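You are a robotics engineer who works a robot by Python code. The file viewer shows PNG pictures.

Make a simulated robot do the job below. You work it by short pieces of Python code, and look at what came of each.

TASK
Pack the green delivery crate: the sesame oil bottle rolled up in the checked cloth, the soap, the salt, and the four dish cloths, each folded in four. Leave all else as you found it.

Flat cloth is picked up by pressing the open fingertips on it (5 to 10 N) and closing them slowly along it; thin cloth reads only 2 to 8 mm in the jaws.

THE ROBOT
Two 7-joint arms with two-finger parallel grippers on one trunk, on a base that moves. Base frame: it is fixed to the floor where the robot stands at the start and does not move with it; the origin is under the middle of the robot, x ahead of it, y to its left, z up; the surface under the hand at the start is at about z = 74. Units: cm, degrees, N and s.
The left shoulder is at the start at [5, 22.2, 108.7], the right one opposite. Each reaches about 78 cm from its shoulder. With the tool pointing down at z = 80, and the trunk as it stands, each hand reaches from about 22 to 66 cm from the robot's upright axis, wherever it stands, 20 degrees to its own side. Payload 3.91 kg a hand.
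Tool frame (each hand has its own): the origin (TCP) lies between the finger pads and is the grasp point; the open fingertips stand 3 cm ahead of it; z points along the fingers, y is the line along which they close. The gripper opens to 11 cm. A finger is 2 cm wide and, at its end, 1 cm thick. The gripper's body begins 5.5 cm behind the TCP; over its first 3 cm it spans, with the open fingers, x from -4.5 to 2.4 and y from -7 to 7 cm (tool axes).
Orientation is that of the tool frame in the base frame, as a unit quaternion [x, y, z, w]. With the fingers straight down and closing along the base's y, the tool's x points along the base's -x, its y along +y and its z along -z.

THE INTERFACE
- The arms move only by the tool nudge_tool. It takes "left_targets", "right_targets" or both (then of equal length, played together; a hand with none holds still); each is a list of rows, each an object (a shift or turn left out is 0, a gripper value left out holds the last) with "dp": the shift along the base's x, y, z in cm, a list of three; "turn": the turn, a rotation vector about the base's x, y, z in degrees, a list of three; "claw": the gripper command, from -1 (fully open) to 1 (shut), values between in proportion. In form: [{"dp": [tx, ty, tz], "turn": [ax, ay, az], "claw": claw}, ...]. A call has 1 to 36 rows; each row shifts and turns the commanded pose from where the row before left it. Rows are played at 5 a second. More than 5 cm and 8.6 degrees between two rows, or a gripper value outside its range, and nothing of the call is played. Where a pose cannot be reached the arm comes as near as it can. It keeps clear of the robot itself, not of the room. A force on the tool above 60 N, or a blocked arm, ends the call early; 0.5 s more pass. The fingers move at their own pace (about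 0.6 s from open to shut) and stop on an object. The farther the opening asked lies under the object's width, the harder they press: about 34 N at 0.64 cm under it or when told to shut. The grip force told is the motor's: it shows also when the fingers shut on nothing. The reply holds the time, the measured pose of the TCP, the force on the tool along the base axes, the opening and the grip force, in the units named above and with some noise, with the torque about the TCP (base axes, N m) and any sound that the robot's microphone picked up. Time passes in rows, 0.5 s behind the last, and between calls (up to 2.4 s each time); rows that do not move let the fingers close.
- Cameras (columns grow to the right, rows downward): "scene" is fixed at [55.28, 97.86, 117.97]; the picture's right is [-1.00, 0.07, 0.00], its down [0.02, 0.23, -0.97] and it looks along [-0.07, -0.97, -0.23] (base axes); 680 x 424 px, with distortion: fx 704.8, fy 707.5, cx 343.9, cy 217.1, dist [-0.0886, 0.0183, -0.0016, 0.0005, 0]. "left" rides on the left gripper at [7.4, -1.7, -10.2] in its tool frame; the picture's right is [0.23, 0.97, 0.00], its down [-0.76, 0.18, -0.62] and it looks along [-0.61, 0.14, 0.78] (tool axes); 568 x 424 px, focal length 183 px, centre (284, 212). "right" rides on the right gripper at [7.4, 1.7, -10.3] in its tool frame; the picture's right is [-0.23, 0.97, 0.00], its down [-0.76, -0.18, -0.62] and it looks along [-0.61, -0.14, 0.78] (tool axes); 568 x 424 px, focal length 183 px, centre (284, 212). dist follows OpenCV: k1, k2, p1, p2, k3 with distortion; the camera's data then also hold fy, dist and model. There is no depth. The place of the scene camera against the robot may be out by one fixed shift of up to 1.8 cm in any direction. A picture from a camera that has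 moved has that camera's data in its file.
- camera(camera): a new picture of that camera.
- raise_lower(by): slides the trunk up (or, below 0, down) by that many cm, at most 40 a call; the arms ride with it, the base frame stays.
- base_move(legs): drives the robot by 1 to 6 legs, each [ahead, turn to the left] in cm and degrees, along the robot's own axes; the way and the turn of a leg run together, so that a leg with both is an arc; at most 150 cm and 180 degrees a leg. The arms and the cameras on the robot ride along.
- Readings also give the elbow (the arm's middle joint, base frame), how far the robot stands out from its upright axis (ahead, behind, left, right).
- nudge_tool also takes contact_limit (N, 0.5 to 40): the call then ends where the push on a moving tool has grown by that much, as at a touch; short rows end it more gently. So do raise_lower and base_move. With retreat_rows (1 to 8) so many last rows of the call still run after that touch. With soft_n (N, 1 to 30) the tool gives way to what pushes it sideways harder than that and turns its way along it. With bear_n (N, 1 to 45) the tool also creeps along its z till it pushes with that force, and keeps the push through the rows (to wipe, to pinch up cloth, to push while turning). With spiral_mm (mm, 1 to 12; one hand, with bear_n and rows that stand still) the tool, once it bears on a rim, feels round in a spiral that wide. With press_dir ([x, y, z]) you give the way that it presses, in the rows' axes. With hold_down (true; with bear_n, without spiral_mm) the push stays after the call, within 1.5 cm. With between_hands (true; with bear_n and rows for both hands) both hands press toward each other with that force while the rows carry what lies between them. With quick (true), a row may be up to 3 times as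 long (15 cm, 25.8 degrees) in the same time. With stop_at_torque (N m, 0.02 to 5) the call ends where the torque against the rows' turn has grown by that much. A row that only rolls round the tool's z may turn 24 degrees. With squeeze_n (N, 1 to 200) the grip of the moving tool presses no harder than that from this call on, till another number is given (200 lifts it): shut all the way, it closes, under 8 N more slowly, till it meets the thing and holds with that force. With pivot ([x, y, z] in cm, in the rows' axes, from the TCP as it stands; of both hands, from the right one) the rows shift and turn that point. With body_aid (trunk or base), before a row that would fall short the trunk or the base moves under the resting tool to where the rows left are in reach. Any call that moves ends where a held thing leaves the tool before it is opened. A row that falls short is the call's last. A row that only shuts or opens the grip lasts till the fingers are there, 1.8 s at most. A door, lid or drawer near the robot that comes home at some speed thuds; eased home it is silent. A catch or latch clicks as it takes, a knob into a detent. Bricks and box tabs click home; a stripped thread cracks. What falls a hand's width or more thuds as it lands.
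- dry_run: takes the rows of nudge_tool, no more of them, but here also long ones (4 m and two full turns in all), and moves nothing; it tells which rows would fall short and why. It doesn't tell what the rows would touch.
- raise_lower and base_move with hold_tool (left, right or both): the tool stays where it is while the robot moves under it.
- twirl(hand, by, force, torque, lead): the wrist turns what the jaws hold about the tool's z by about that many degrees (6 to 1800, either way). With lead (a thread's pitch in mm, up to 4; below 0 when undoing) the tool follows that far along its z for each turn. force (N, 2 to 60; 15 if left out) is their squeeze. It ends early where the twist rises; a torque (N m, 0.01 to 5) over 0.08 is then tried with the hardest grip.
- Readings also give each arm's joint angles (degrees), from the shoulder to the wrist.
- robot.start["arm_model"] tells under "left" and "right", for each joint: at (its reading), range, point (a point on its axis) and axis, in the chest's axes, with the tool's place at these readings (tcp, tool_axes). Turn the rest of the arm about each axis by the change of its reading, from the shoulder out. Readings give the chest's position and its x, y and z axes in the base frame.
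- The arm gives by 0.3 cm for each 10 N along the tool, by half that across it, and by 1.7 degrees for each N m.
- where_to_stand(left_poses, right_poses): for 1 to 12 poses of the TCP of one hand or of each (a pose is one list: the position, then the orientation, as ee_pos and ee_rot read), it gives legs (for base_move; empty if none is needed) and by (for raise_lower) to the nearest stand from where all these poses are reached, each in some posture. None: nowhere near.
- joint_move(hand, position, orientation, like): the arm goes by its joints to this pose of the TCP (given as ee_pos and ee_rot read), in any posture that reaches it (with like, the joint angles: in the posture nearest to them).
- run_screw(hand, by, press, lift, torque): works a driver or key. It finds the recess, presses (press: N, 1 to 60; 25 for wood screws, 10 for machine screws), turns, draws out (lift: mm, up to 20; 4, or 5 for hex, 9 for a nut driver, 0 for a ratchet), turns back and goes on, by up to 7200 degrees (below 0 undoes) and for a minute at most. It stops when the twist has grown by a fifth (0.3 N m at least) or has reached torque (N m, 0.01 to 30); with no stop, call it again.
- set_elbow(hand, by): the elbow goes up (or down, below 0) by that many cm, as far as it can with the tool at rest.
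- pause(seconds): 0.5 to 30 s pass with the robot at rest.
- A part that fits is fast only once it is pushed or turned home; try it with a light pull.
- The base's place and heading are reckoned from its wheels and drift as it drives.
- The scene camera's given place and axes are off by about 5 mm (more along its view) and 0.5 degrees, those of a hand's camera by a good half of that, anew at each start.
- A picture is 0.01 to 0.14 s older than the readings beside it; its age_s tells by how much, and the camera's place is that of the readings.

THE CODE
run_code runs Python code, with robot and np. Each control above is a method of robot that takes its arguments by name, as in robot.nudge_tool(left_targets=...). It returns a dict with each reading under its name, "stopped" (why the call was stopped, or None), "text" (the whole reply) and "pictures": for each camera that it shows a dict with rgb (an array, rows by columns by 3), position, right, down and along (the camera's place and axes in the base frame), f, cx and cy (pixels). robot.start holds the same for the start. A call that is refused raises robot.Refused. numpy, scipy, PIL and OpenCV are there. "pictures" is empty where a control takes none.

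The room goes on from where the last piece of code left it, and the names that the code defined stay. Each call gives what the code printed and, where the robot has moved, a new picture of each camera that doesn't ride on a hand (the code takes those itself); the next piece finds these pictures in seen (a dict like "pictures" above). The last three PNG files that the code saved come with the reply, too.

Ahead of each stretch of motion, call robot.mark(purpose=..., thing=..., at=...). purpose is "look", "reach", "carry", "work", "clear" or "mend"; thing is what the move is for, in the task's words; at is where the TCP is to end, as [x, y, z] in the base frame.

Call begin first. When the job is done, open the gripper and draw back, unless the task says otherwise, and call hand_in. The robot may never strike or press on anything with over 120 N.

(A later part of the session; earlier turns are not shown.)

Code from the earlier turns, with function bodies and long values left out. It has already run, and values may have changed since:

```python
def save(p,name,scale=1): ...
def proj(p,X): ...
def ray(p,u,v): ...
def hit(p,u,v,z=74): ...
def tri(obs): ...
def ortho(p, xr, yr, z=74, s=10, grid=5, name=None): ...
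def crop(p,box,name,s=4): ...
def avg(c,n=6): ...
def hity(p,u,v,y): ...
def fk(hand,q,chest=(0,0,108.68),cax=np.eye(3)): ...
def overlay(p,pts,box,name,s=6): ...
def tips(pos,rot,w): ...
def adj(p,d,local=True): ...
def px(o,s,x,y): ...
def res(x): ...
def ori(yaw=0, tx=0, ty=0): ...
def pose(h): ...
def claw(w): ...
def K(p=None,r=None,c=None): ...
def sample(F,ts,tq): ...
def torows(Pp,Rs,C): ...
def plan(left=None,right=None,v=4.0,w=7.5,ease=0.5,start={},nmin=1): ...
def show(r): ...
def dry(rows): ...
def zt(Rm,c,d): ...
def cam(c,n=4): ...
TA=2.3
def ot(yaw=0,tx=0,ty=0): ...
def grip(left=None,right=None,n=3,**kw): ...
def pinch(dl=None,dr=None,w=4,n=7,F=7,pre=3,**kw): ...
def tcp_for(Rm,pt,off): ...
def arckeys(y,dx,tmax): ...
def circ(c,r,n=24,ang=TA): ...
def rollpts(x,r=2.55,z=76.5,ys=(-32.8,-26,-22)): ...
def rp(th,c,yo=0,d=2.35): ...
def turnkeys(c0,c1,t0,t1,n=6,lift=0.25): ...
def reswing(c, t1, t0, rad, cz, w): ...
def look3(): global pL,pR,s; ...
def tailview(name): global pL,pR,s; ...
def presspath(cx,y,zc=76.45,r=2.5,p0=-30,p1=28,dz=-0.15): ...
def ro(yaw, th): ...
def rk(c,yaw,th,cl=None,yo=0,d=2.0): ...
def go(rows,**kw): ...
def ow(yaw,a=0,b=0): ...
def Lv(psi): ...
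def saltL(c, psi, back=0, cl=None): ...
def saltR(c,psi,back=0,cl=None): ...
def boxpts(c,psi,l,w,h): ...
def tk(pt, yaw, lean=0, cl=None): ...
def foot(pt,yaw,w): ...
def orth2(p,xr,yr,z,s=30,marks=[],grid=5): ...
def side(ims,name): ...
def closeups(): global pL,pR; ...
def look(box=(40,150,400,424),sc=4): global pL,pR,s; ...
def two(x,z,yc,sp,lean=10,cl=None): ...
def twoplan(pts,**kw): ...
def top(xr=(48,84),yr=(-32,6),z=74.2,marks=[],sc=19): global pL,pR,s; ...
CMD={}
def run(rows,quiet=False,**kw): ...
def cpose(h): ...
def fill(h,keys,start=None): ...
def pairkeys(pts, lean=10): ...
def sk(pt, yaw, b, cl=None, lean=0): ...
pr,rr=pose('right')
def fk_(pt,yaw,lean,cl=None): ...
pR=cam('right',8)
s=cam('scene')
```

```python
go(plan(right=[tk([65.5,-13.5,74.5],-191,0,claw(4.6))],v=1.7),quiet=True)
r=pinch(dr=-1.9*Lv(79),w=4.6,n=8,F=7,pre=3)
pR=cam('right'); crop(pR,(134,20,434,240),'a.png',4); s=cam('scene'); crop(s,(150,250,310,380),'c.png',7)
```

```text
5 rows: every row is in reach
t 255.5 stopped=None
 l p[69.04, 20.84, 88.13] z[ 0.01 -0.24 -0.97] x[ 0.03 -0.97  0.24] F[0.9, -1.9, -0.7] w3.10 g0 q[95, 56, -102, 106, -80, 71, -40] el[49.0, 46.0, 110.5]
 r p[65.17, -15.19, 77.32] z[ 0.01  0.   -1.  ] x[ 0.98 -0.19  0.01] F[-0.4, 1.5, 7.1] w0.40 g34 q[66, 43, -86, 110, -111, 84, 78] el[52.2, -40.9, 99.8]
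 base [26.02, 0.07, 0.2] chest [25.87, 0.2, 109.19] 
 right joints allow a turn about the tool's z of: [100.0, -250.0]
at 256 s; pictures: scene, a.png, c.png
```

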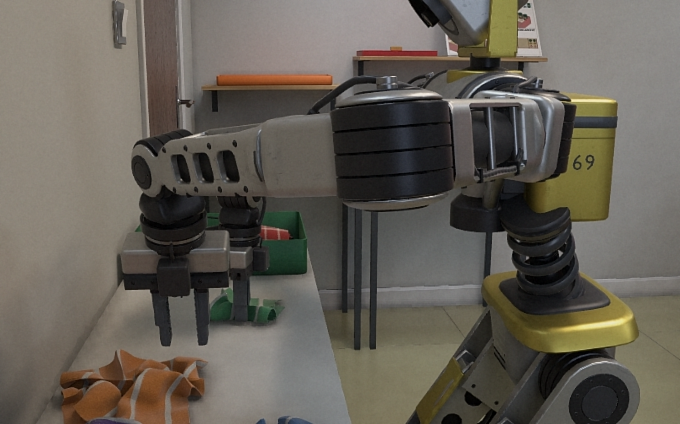

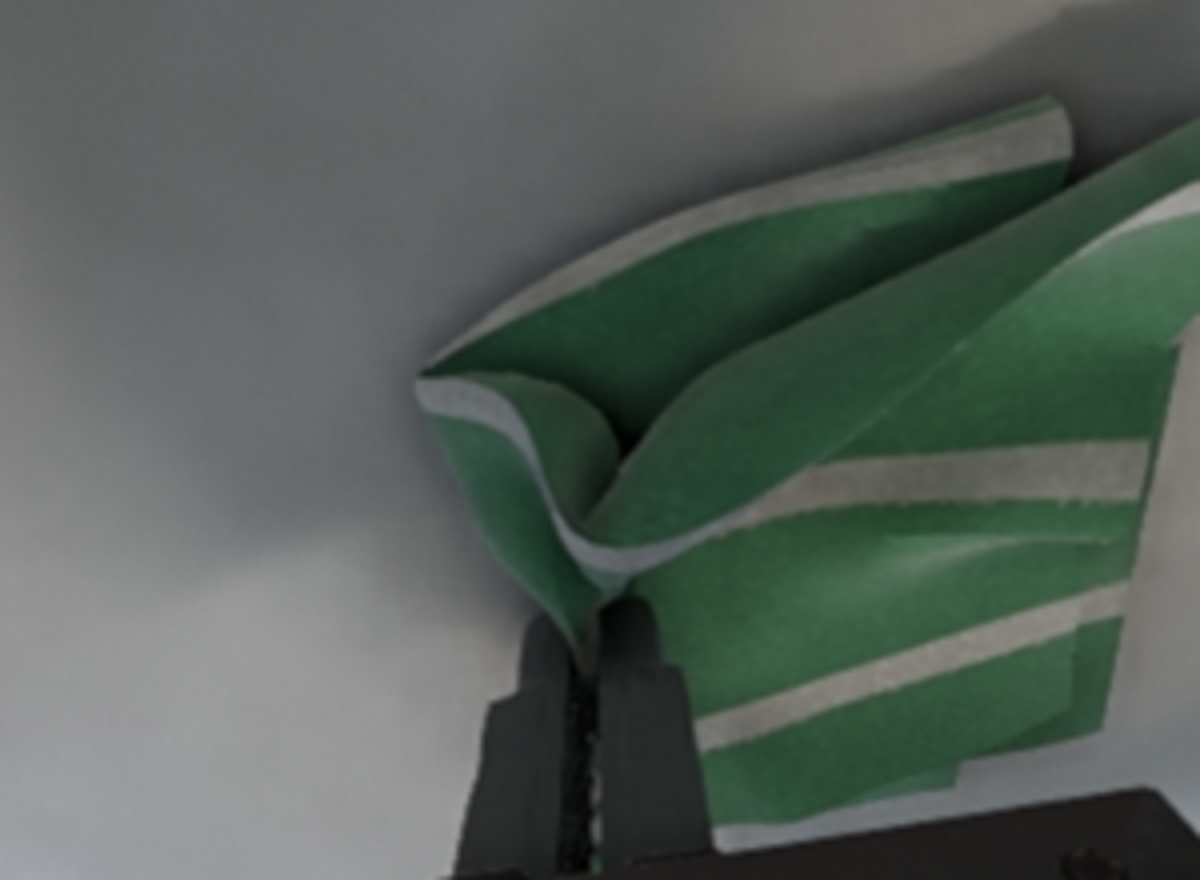

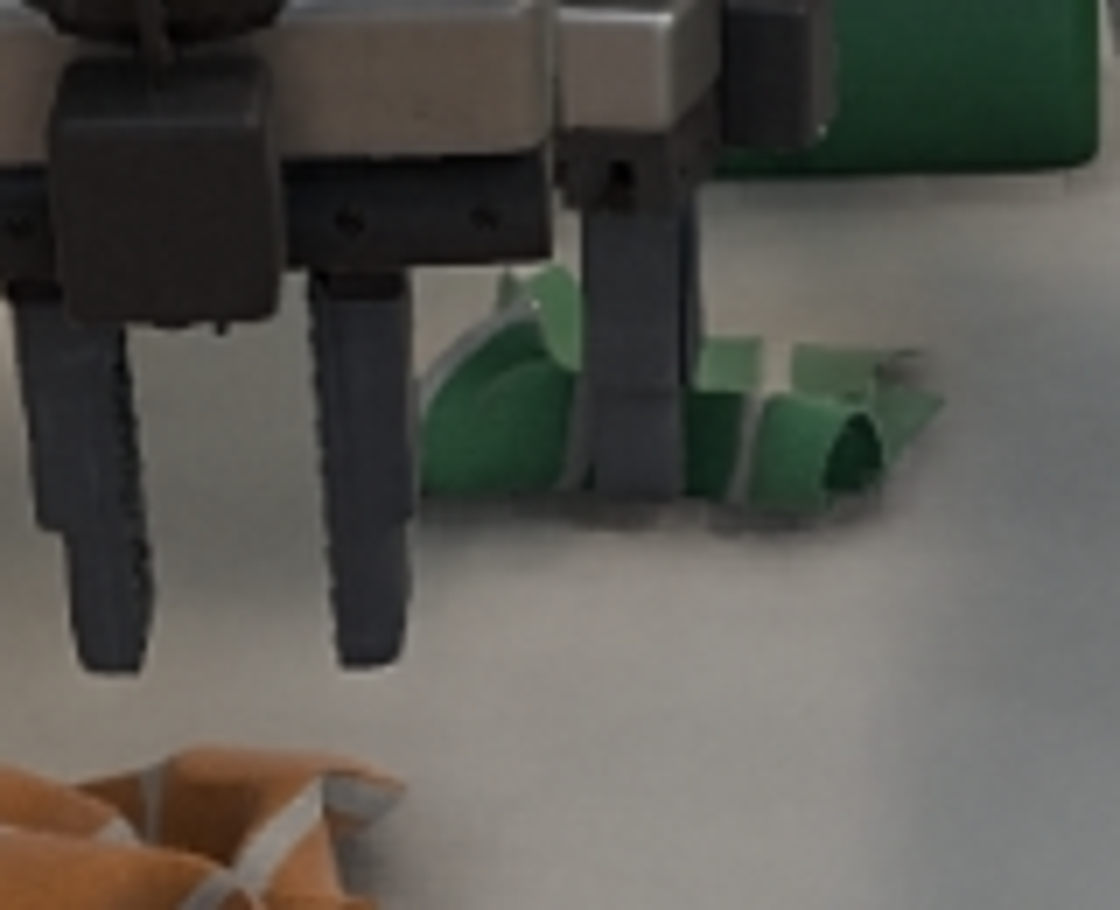

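```python
def hk(pt,yaw,t,cl=None):
    # fingertip centre at pt; t>0: the tip points toward the tool's +y side
    return sk(pt,yaw,t,cl)
print(hk([0,0,0],-90,30)[1].as_matrix()[:,2].round(2),hk([0,0,0],-191,30)[1].as_matrix()[:,2].round(2))
pr,rr=pose('right'); CMD['right']=(pr-[0,0,0.2],rr)
robot.mark(purpose='carry',thing='green dish cloth',at=[77,-47,78])
go(plan(right=[hk([65.2,-15.8,77],-191,3,1),hk([66,-18,84],-180,10),hk([73,-27,90],-135,18),hk([80,-38,92.5],-95,22)],v=[1.2,2.5,3,3],w=6.5))
pR=cam('right',8); crop(pR,(84,0,484,260),'a.png',3); s=cam('scene'); crop(s,(90,120,290,300),'c.png',6)
```

```text
[ 0.5   0.   -0.87] [-0.1  -0.49 -0.87]
20 rows: every row is in reach
t 260.1 stopped=None
 l p[69.06, 20.82, 88.13] z[ 0.01 -0.24 -0.97] x[ 0.03 -0.97  0.24] F[0.3, -1.5, -0.5] w3.10 g0 q[96, 56, -102, 106, -80, 72, -40] el[49.0, 46.0, 110.3]
 r p[78.83, -38.07, 95.13] z[ 0.37 -0.04 -0.93] x[ 0.09  1.   -0.  ] F[-0.1, -0.5, 0.6] w0.40 g34 q[91, 66, -84, 92, -101, 78, -58] el[45.2, -48.3, 109.3]
 base [26.02, 0.07, 0.2] chest [25.9, 0.18, 108.96] 
 right joints allow a turn about the tool's z of: [230.0, -110.0]
at 261 s; pictures: scene, a.png, c.png
```

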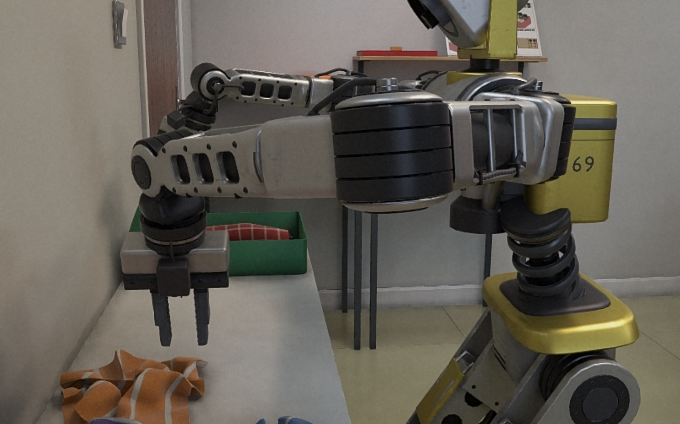

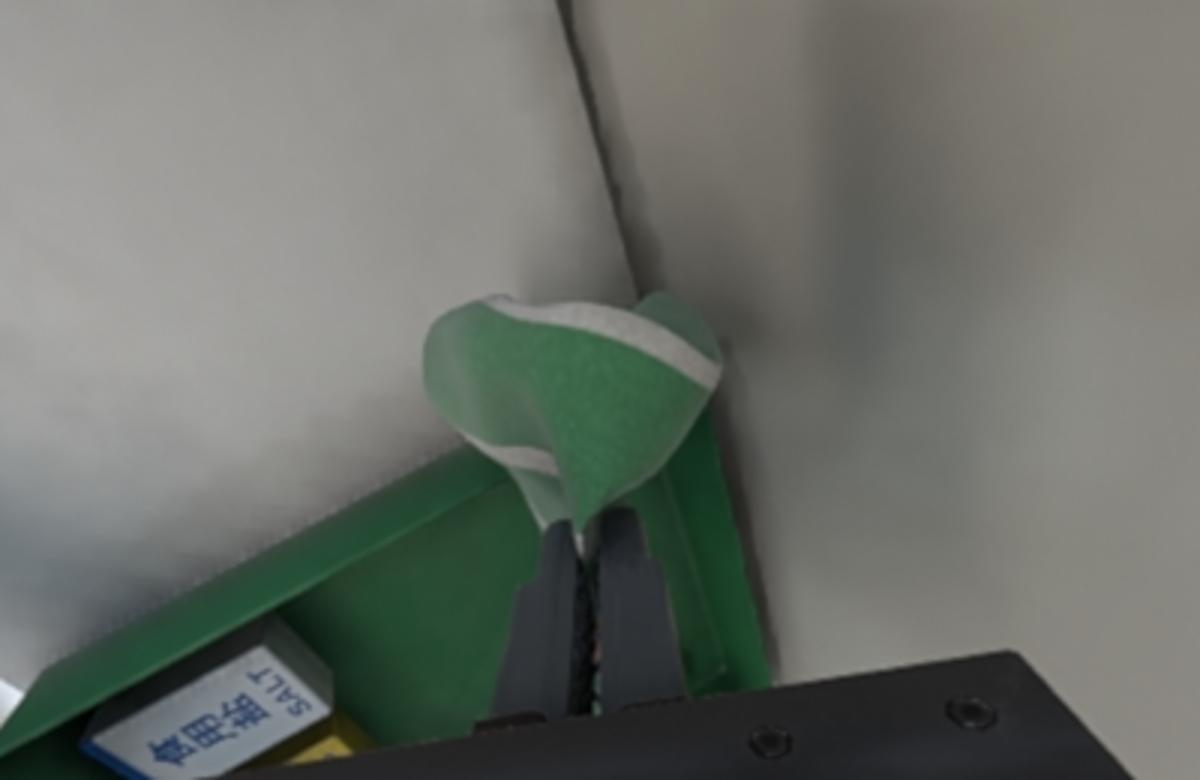

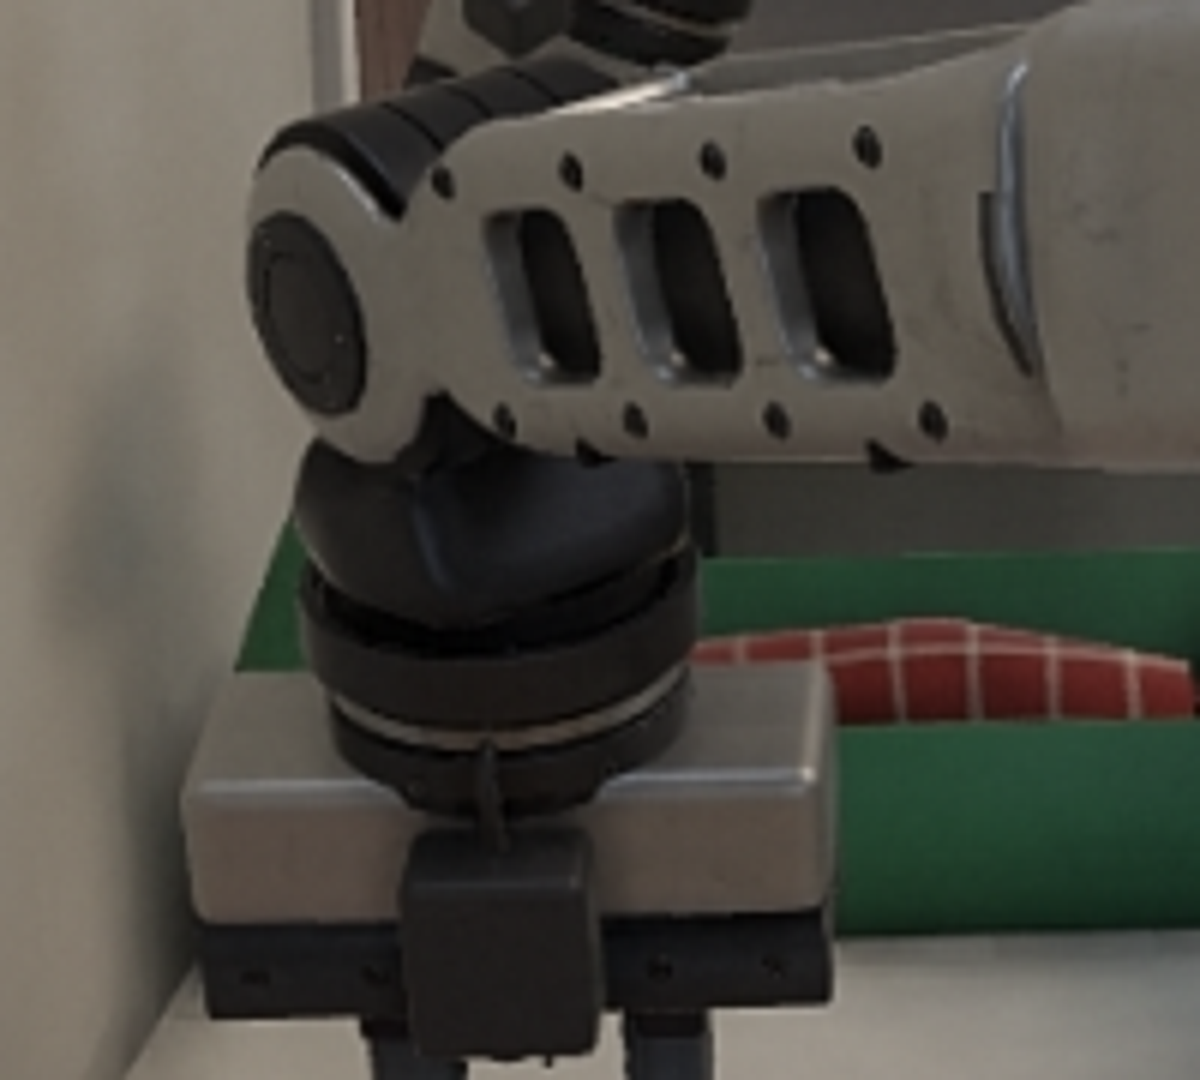

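```python
robot.mark(purpose='reach',thing='blue dish cloth',at=tk([54.5,34,84],90,14)[0].tolist())
go(plan(left=[tk([54.5,34,84],90,14)],v=3.5))
s=cam('scene'); crop(s,(90,120,290,300),'c.png',6)
pL=cam('left',8); crop(pL,(84,0,484,260),'a.png',3); orth2(pL,(46,76),(16,42),74.3,34).save('b.png')
```

```text
7 rows: every row is in reach
t 263.4 stopped=None
 l p[54.45, 34.74, 87.17] z[ 0.   -0.24 -0.97] x[-0.01 -0.97  0.24] F[0.9, -1.5, -1.4] w3.10 g0 q[94, 98, -101, 128, -82, 78, -62] el[28.7, 52.2, 108.5]
 r p[78.82, -38.07, 95.13] z[ 0.37 -0.04 -0.93] x[ 0.09  1.   -0.01] F[0.0, -0.9, 0.8] w0.40 g34 q[91, 66, -84, 92, -101, 78, -58] el[45.2, -48.3, 109.4]
 base [26.02, 0.07, 0.2] chest [25.9, 0.18, 108.96] 
 left joints allow a turn about the tool's z of: [110.0, -230.0]
at 263 s; pictures: scene, c.png, a.png, b.png
```

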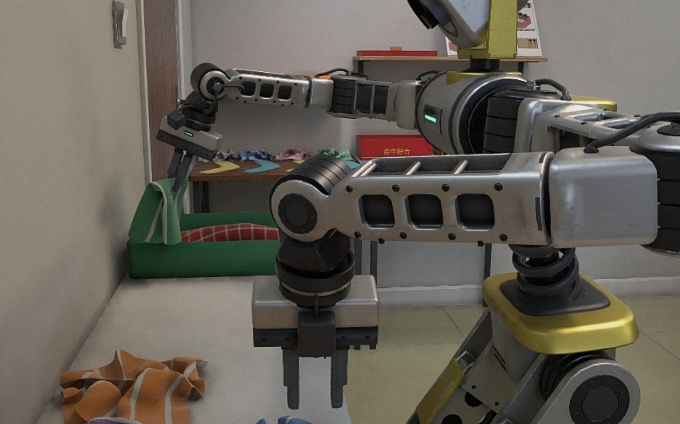

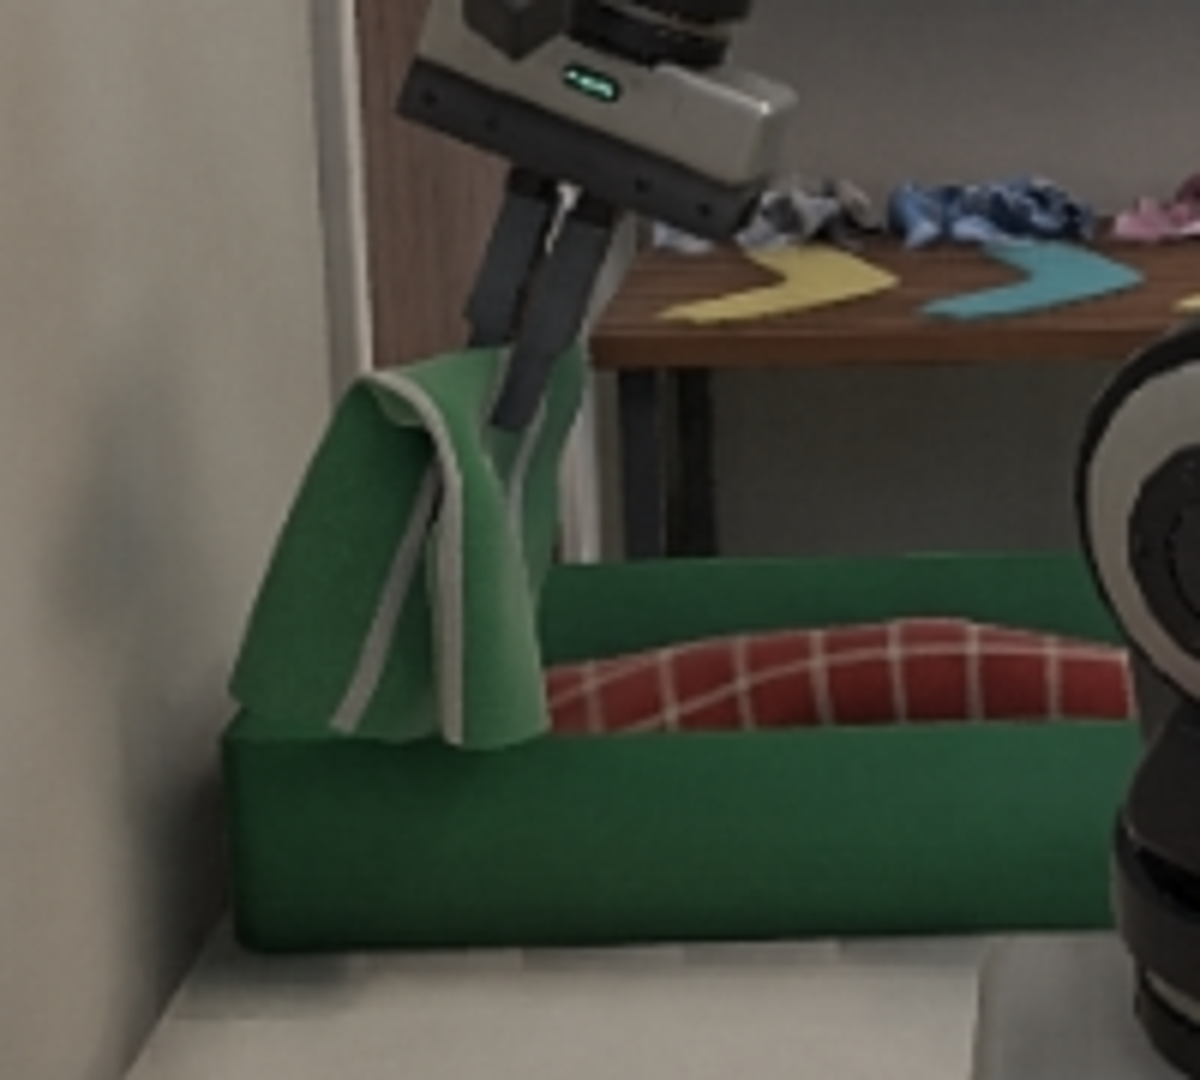

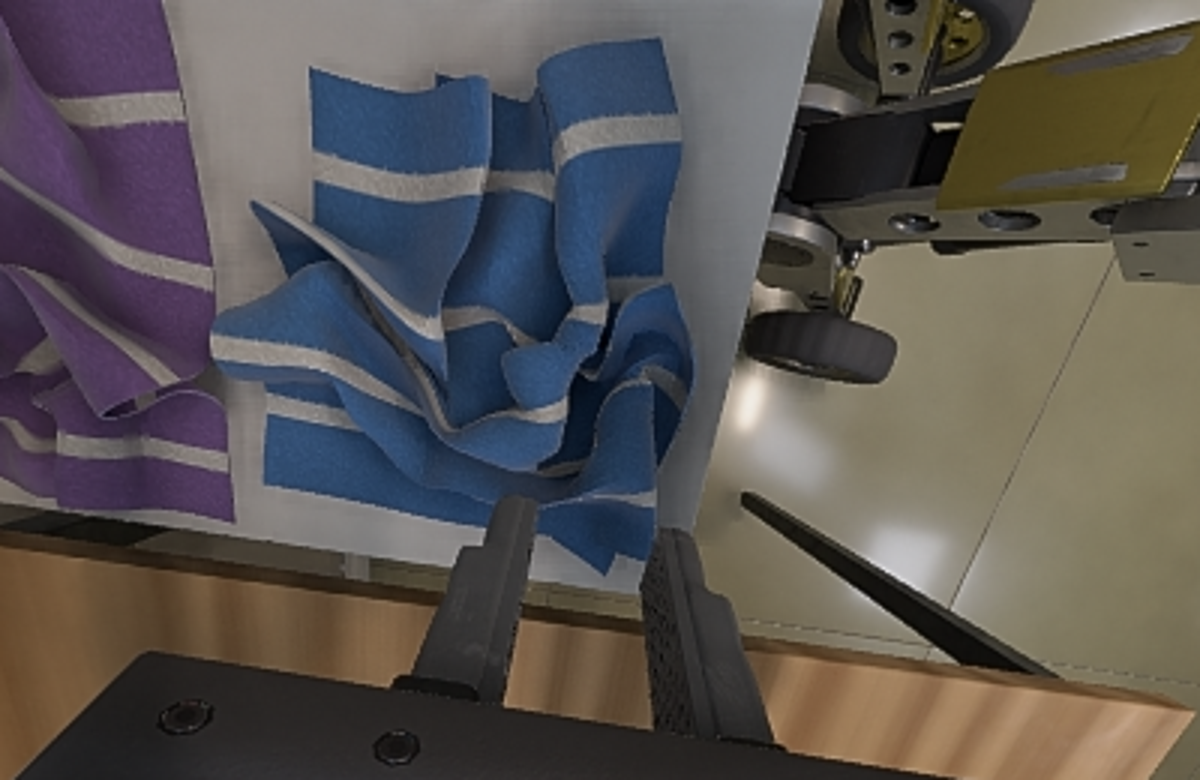

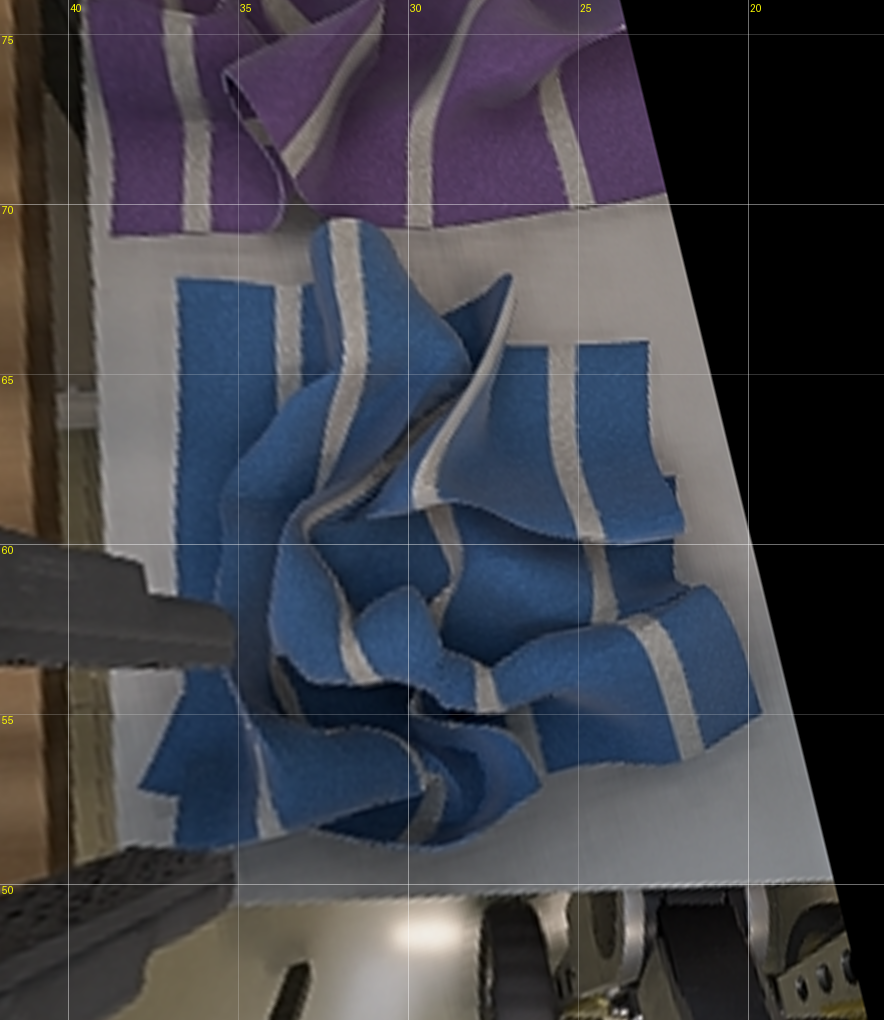

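```python
s=cam('scene'); pR=cam('right'); pL=cam('left')
save(s,'c.png',2); save(pR,'b.png',2); save(pL,'a.png',2)
print(pose('right')[0],pose('left')[0])
```

```text
[ 78.82 -38.07  95.13] [54.45 34.74 87.17]
at 263 s; pictures: c.png, b.png, a.png
```

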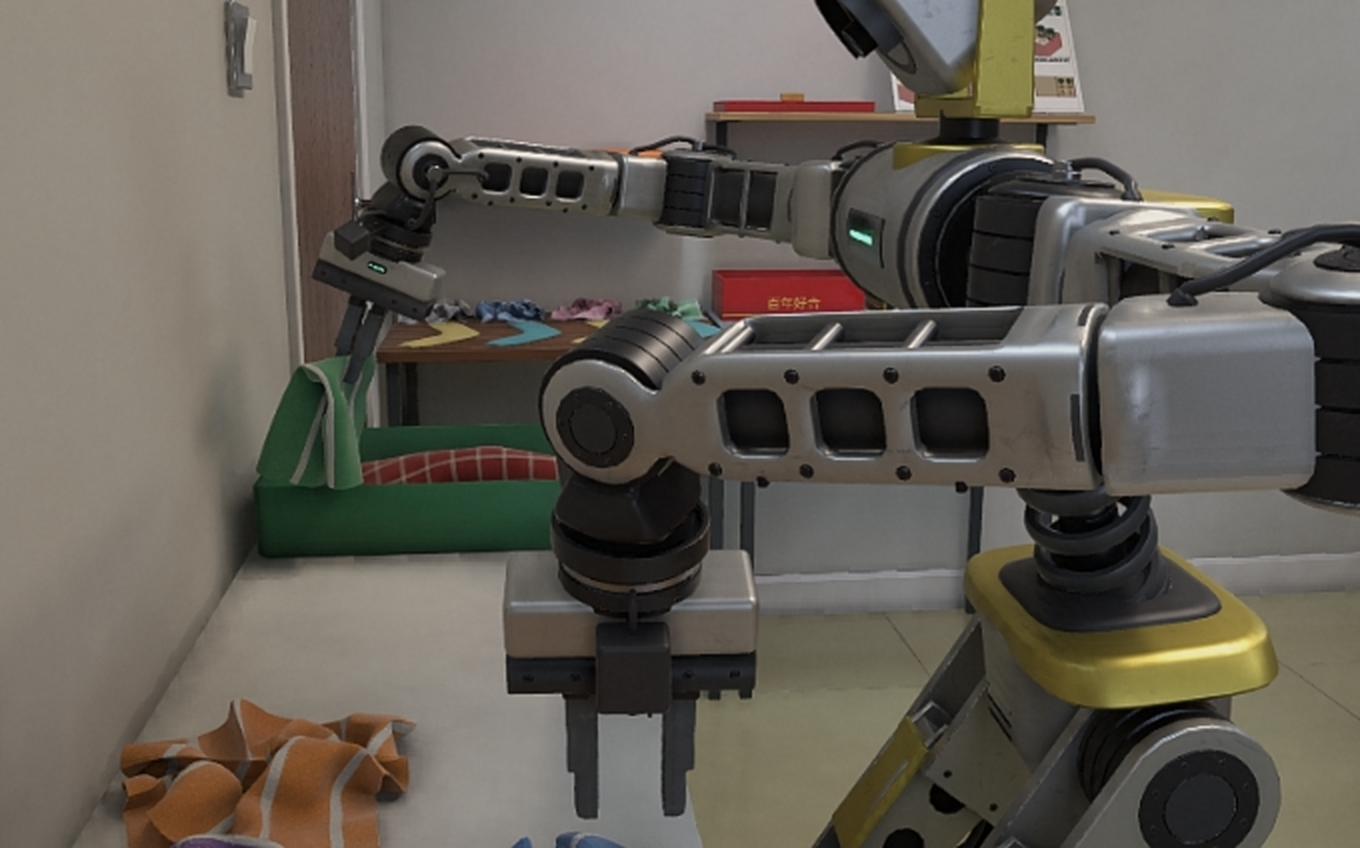

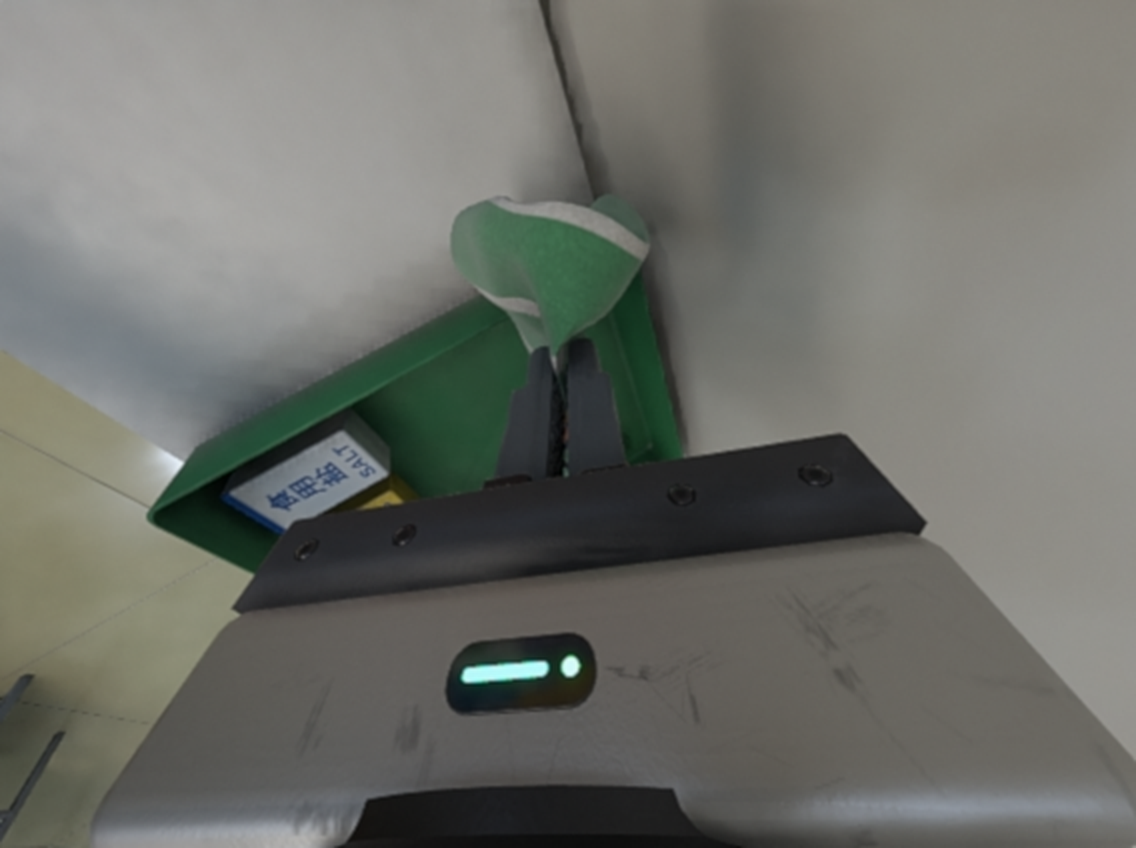

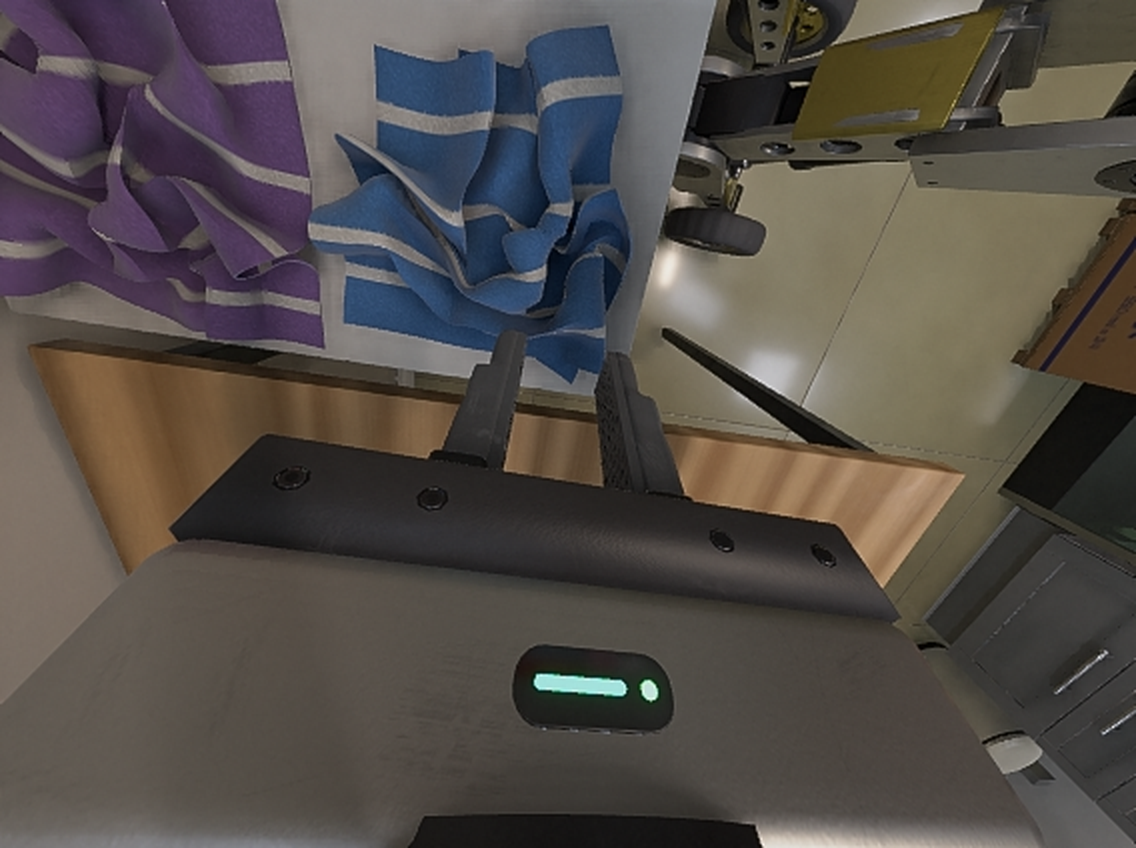

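```python
s=cam('scene',8)
pts=[[x,-38,z] for x in (76,80,84,88) for z in (81.3,85,89,92.5)]
overlay(s,pts,(110,150,230,290),'c.png',8)
for u,v in [(129,236),(147,240),(163,243),(180,243),(150,182),(186,180)]:
    print(u,v,[np.round(hity(s,u,v,y),1) for y in (-32,-38,-44)])
print(np.round(proj(pR,[[80,-38,92.5],[80,-32,92.5],[83,-32,90]])*2))
```

```text
129 236 [array([ 86.9, -32. ,  84.5]), array([ 88.3, -38. ,  83. ]), array([ 89.8, -44. ,  81.5])]
147 240 [array([ 83.6, -32. ,  83.7]), array([ 84.9, -38. ,  82.2]), array([ 86.2, -44. ,  80.6])]
163 243 [array([ 80.6, -32. ,  83.1]), array([ 81.8, -38. ,  81.5]), array([ 82.9, -44. ,  79.9])]
180 243 [array([ 77.5, -32. ,  83.1]), array([ 78.5, -38. ,  81.5]), array([ 79.5, -44. ,  79.9])]
150 182 [array([ 82.4, -32. ,  94.6]), array([ 83.6, -38. ,  93.6]), array([ 84.8, -44. ,  92.5])]
186 180 [array([ 75.8, -32. ,  94.9]), array([ 76.7, -38. ,  93.9]), array([ 77.6, -44. ,  92.9])]
[[568. 360.]
 [508. 196.]
 [564. 161.]]
at 263 s; pictures: c.png
```

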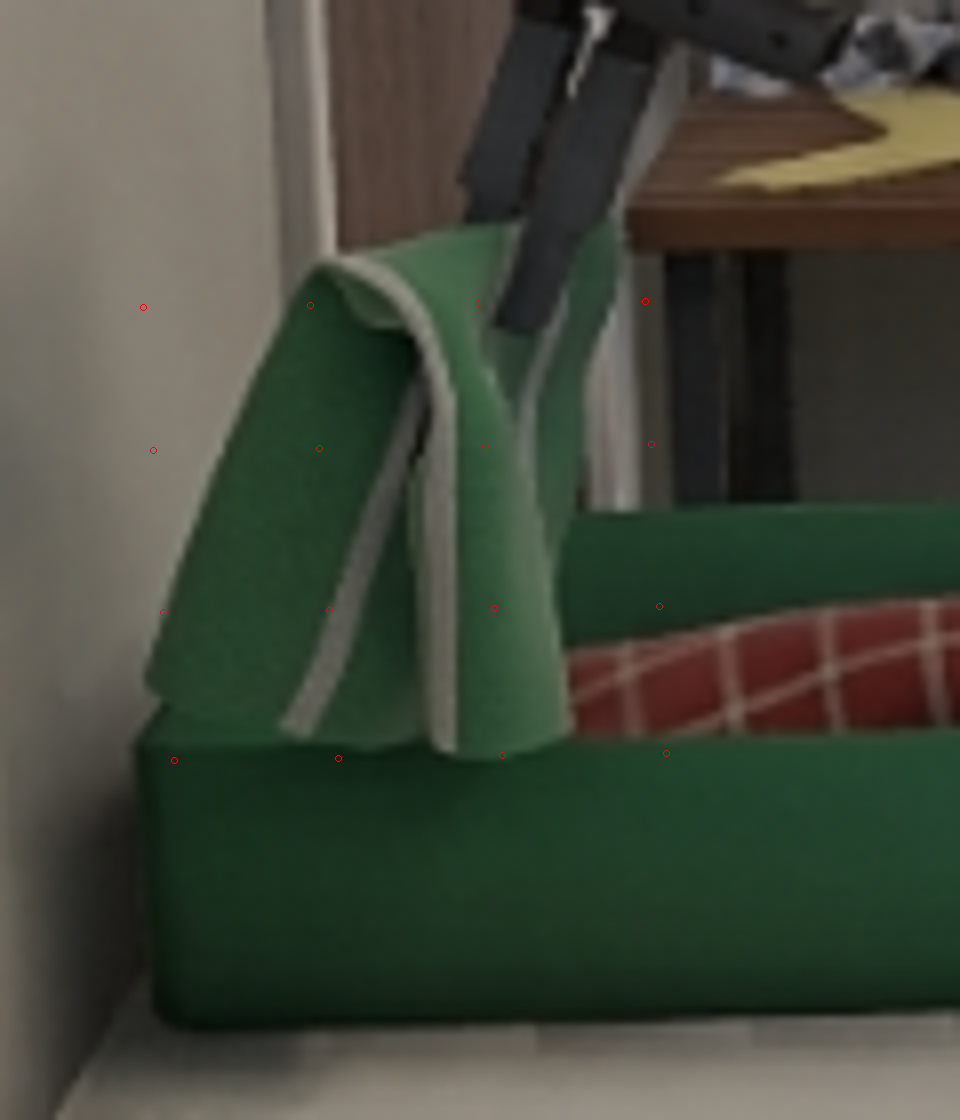

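```python
print(tri([(s,152,182),(pR,285,105)]))
ks=[hk([80,-42.5,93.8],-93,24),hk([80.3,-47,92.3],-90+TA,27),hk([81.8,-47.2,88.8],-90+TA,30),hk([85,-47.2,86],-90+TA,33)]
rows=plan(right=ks,v=2.2)
d=dry(rows)
for k in ks:
    M=k[1].as_matrix(); print(np.round(k[0],1),[np.round(k[0]+M@[a,b,-5.5],1) for a in(-4.5,2.4) for b in(7,)])
```

```text
(array([ 81.65813803, -32.65997926,  94.37481465]), [array([2.8, 0.8]), array([ 8.3, -4.6])])
9 rows: every row is in reach
[ 78.8 -42.4  96.5] [array([ 82.7, -47.1, 104.4]), array([ 83.1, -40.3, 104.4])]
[ 78.9 -47.1  95. ] [array([ 82.9, -51.4, 103.1]), array([ 82.6, -44.5, 103.1])]
[ 80.3 -47.3  91.4] [array([ 83.8, -51.6,  99.7]), array([ 83.5, -44.7,  99.7])]
[ 83.4 -47.3  88.5] [array([ 86.4, -51.6,  96.9]), array([ 86.1, -44.8,  96.9])]
at 263 s; pictures: scene
```

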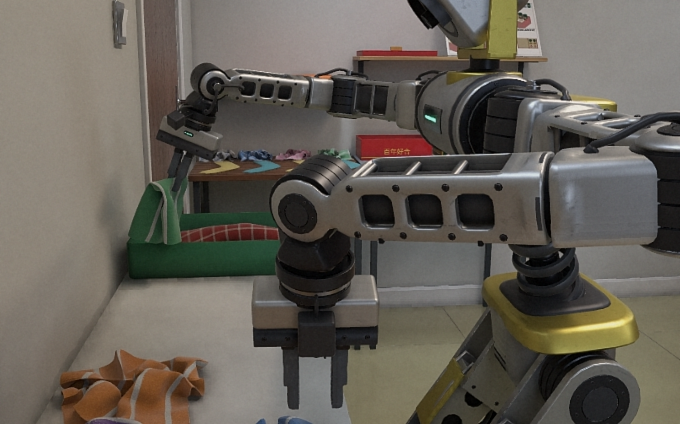

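```python
robot.mark(purpose='carry',thing='green dish cloth',at=[75,-47.6,79])
ks=[hk([79,-42.5,93.7],-93,22),hk([78.3,-47.2,92.3],-90+TA,22),hk([80,-47.3,88.8],-90+TA,24),hk([84.3,-47.2,86.6],-90+TA,29)]
r=go(plan(right=ks,v=2.2))
s=cam('scene'); pR=cam('right')
crop(s,(110,150,250,290),'c.png',7); crop(pR,(120,30,450,260),'b.png',4)
```

```text
10 rows: every row is in reach
t 265.9 stopped=None
 l p[54.47, 34.74, 87.16] z[ 0.   -0.24 -0.97] x[-0.01 -0.97  0.24] F[1.0, -1.3, -1.5] w3.10 g0 q[94, 98, -101, 128, -82, 78, -62] el[28.7, 52.2, 108.5]
 r p[82.88, -47.16, 89.21] z[ 0.48  0.02 -0.88] x[-0.04  1.    0.  ] F[-1.0, -1.8, 0.0] w0.40 g34 q[81, 66, -82, 72, -95, 59, -86] el[44.9, -48.4, 107.0]
 base [26.02, 0.07, 0.2] chest [25.9, 0.18, 108.96] 
 right joints allow a turn about the tool's z of: [260.0, -80.0]
at 266 s; pictures: scene, c.png, b.png
```

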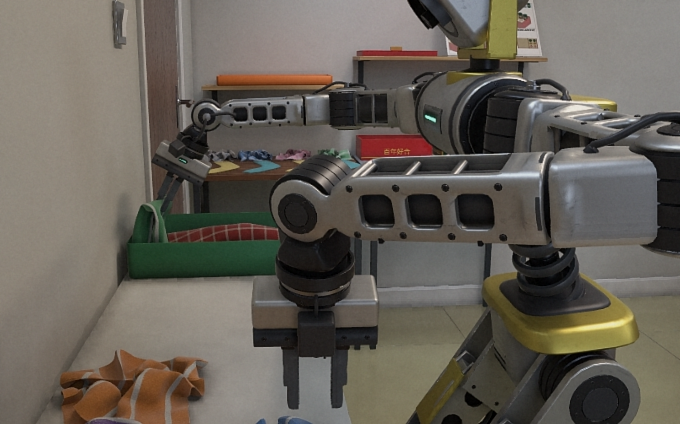

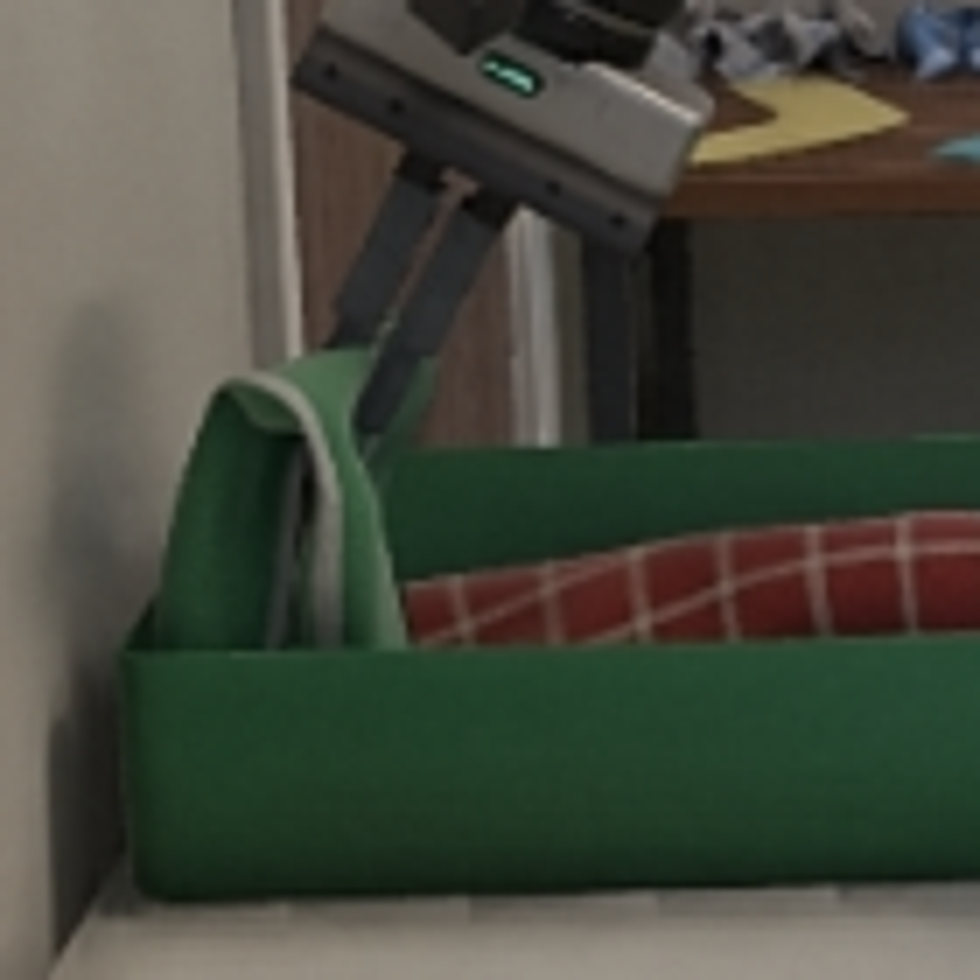

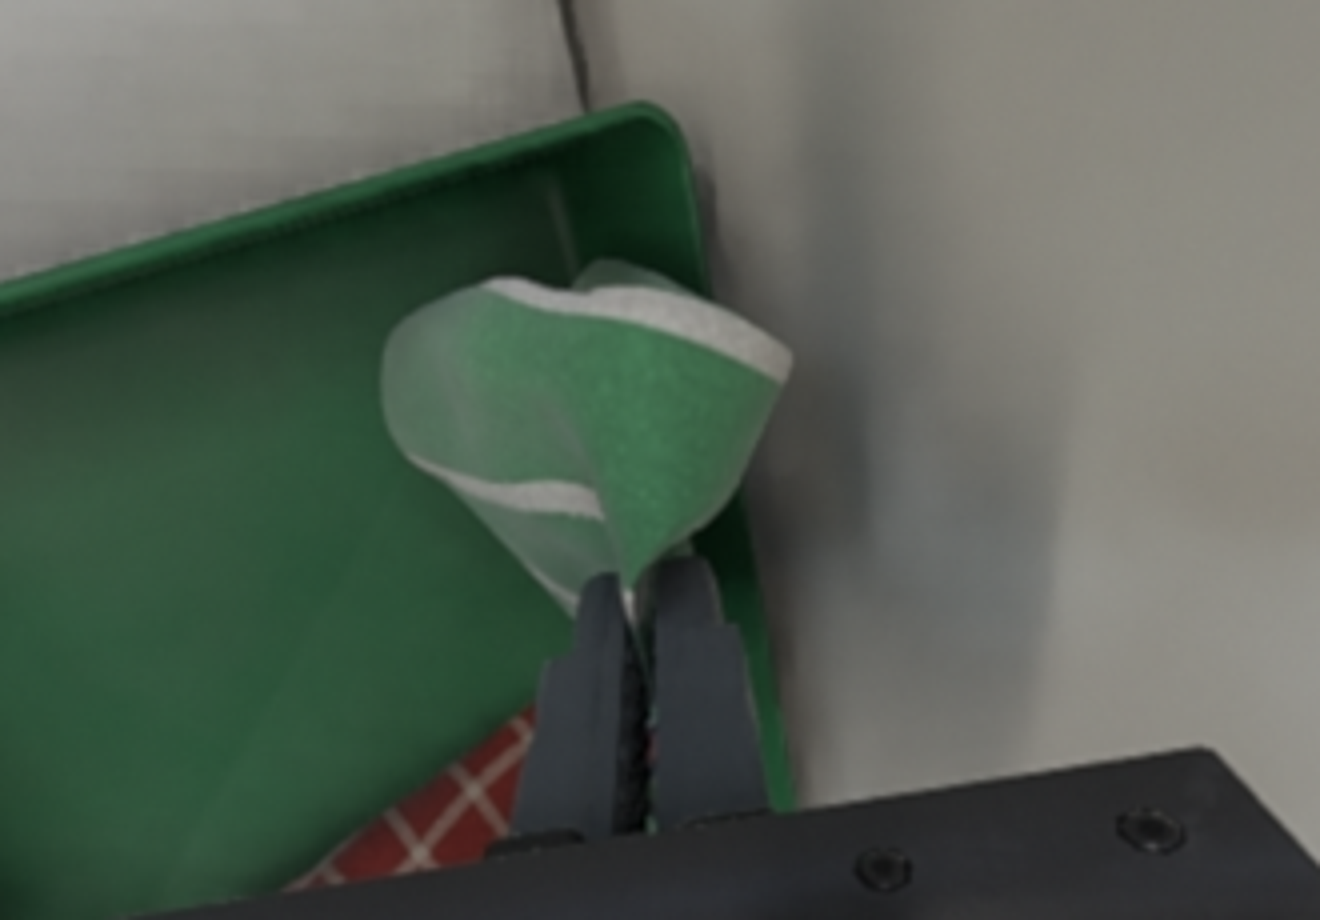

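```python
for z in (74.5,76,78): print(z,np.round(hit(pR,270,95.5,z),1),np.round(hit(pR,258,75,z),1),np.round(hit(pR,215.5,125,z),1))
print(tri([(s,110+225/7,150+382/7),(pR,120+790/4,30+362/4)]))
print(tri([(s,110+328/7,150+500/7),(pR,120+500/4,30+285/4)]))
print(np.round(hit(pR,120+650/4,30+103/4,81.3),1), np.round(hit(pR,120+50/4,30+280/4,81.3),1))
print([np.round(hit(pR,120+u/4,30+v/4,74.5),1) for u,v in[(290,885),(400,800),(530,712)]],[np.round(hit(pR,120+u/4,30+v/4,77),1) for u,v in[(290,885),(400,800),(530,712)]])
```

```text
74.5 [ 90.1 -42.   74.5] [ 89.1 -39.7  74.5] [ 82.5 -43.4  74.5]
76 [ 89.4 -41.9  76. ] [ 88.5 -39.8  76. ] [ 82.3 -43.2  76. ]
78 [ 88.5 -41.7  78. ] [ 87.7 -39.8  78. ] [ 82.  -42.9  78. ]
(array([ 86.63111568, -42.95136576,  88.30965619]), [array([-0.9, -0.6]), array([-3.2,  0.8])])
(array([ 83.39025913, -41.10370531,  85.14514272]), [array([-0.1, -0.1]), array([-0.5,  0.2])])
[ 88.9 -38.9  81.3] [ 76.9 -39.6  81.3]
[array([ 72.4, -58.5,  74.5]), array([ 77.3, -57.1,  74.5]), array([ 83.2, -56. ,  74.5])] [array([ 73.1, -56.6,  77. ]), array([ 77.5, -55.4,  77. ]), array([ 82.8, -54.4,  77. ])]
at 266 s; pictures: none, as the robot has not moved
```

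```python
Y=-90+TA
ks=[hk([85.3,-47.1,85.3],Y,31),hk([84,-47.15,83.9],Y,32),hk([81.6,-47.25,81.9],Y,32),hk([78.9,-47.35,79.3],Y,31),hk([76.4,-47.45,77],Y,29),hk([75.4,-47.5,76.2],Y,28)]
r=go(plan(right=ks,v=1.4))
s=cam('scene'); pR=cam('right')
crop(s,(110,150,290,290),'c.png',6); crop(pR,(120,30,520,260),'b.png',3)
```

```text
12 rows: every row is in reach
t 269.2 stopped=None
 l p[54.47, 34.74, 87.16] z[ 0.   -0.24 -0.97] x[-0.01 -0.97  0.24] F[1.0, -1.0, -1.7] w3.10 g0 q[93, 97, -101, 128, -83, 77, -62] el[28.8, 52.2, 108.7]
 r p[74.02, -47.6, 78.88] z[ 0.47  0.02 -0.88] x[-0.04  1.    0.  ] F[-0.1, -1.0, 1.0] w0.40 g34 q[67, 79, -88, 88, -99, 41, -79] el[38.3, -50.8, 106.2]
 base [26.02, 0.07, 0.2] chest [25.9, 0.18, 109.21] 
 right joints allow a turn about the tool's z of: [250.0, -90.0]
at 269 s; pictures: scene, c.png, b.png
```

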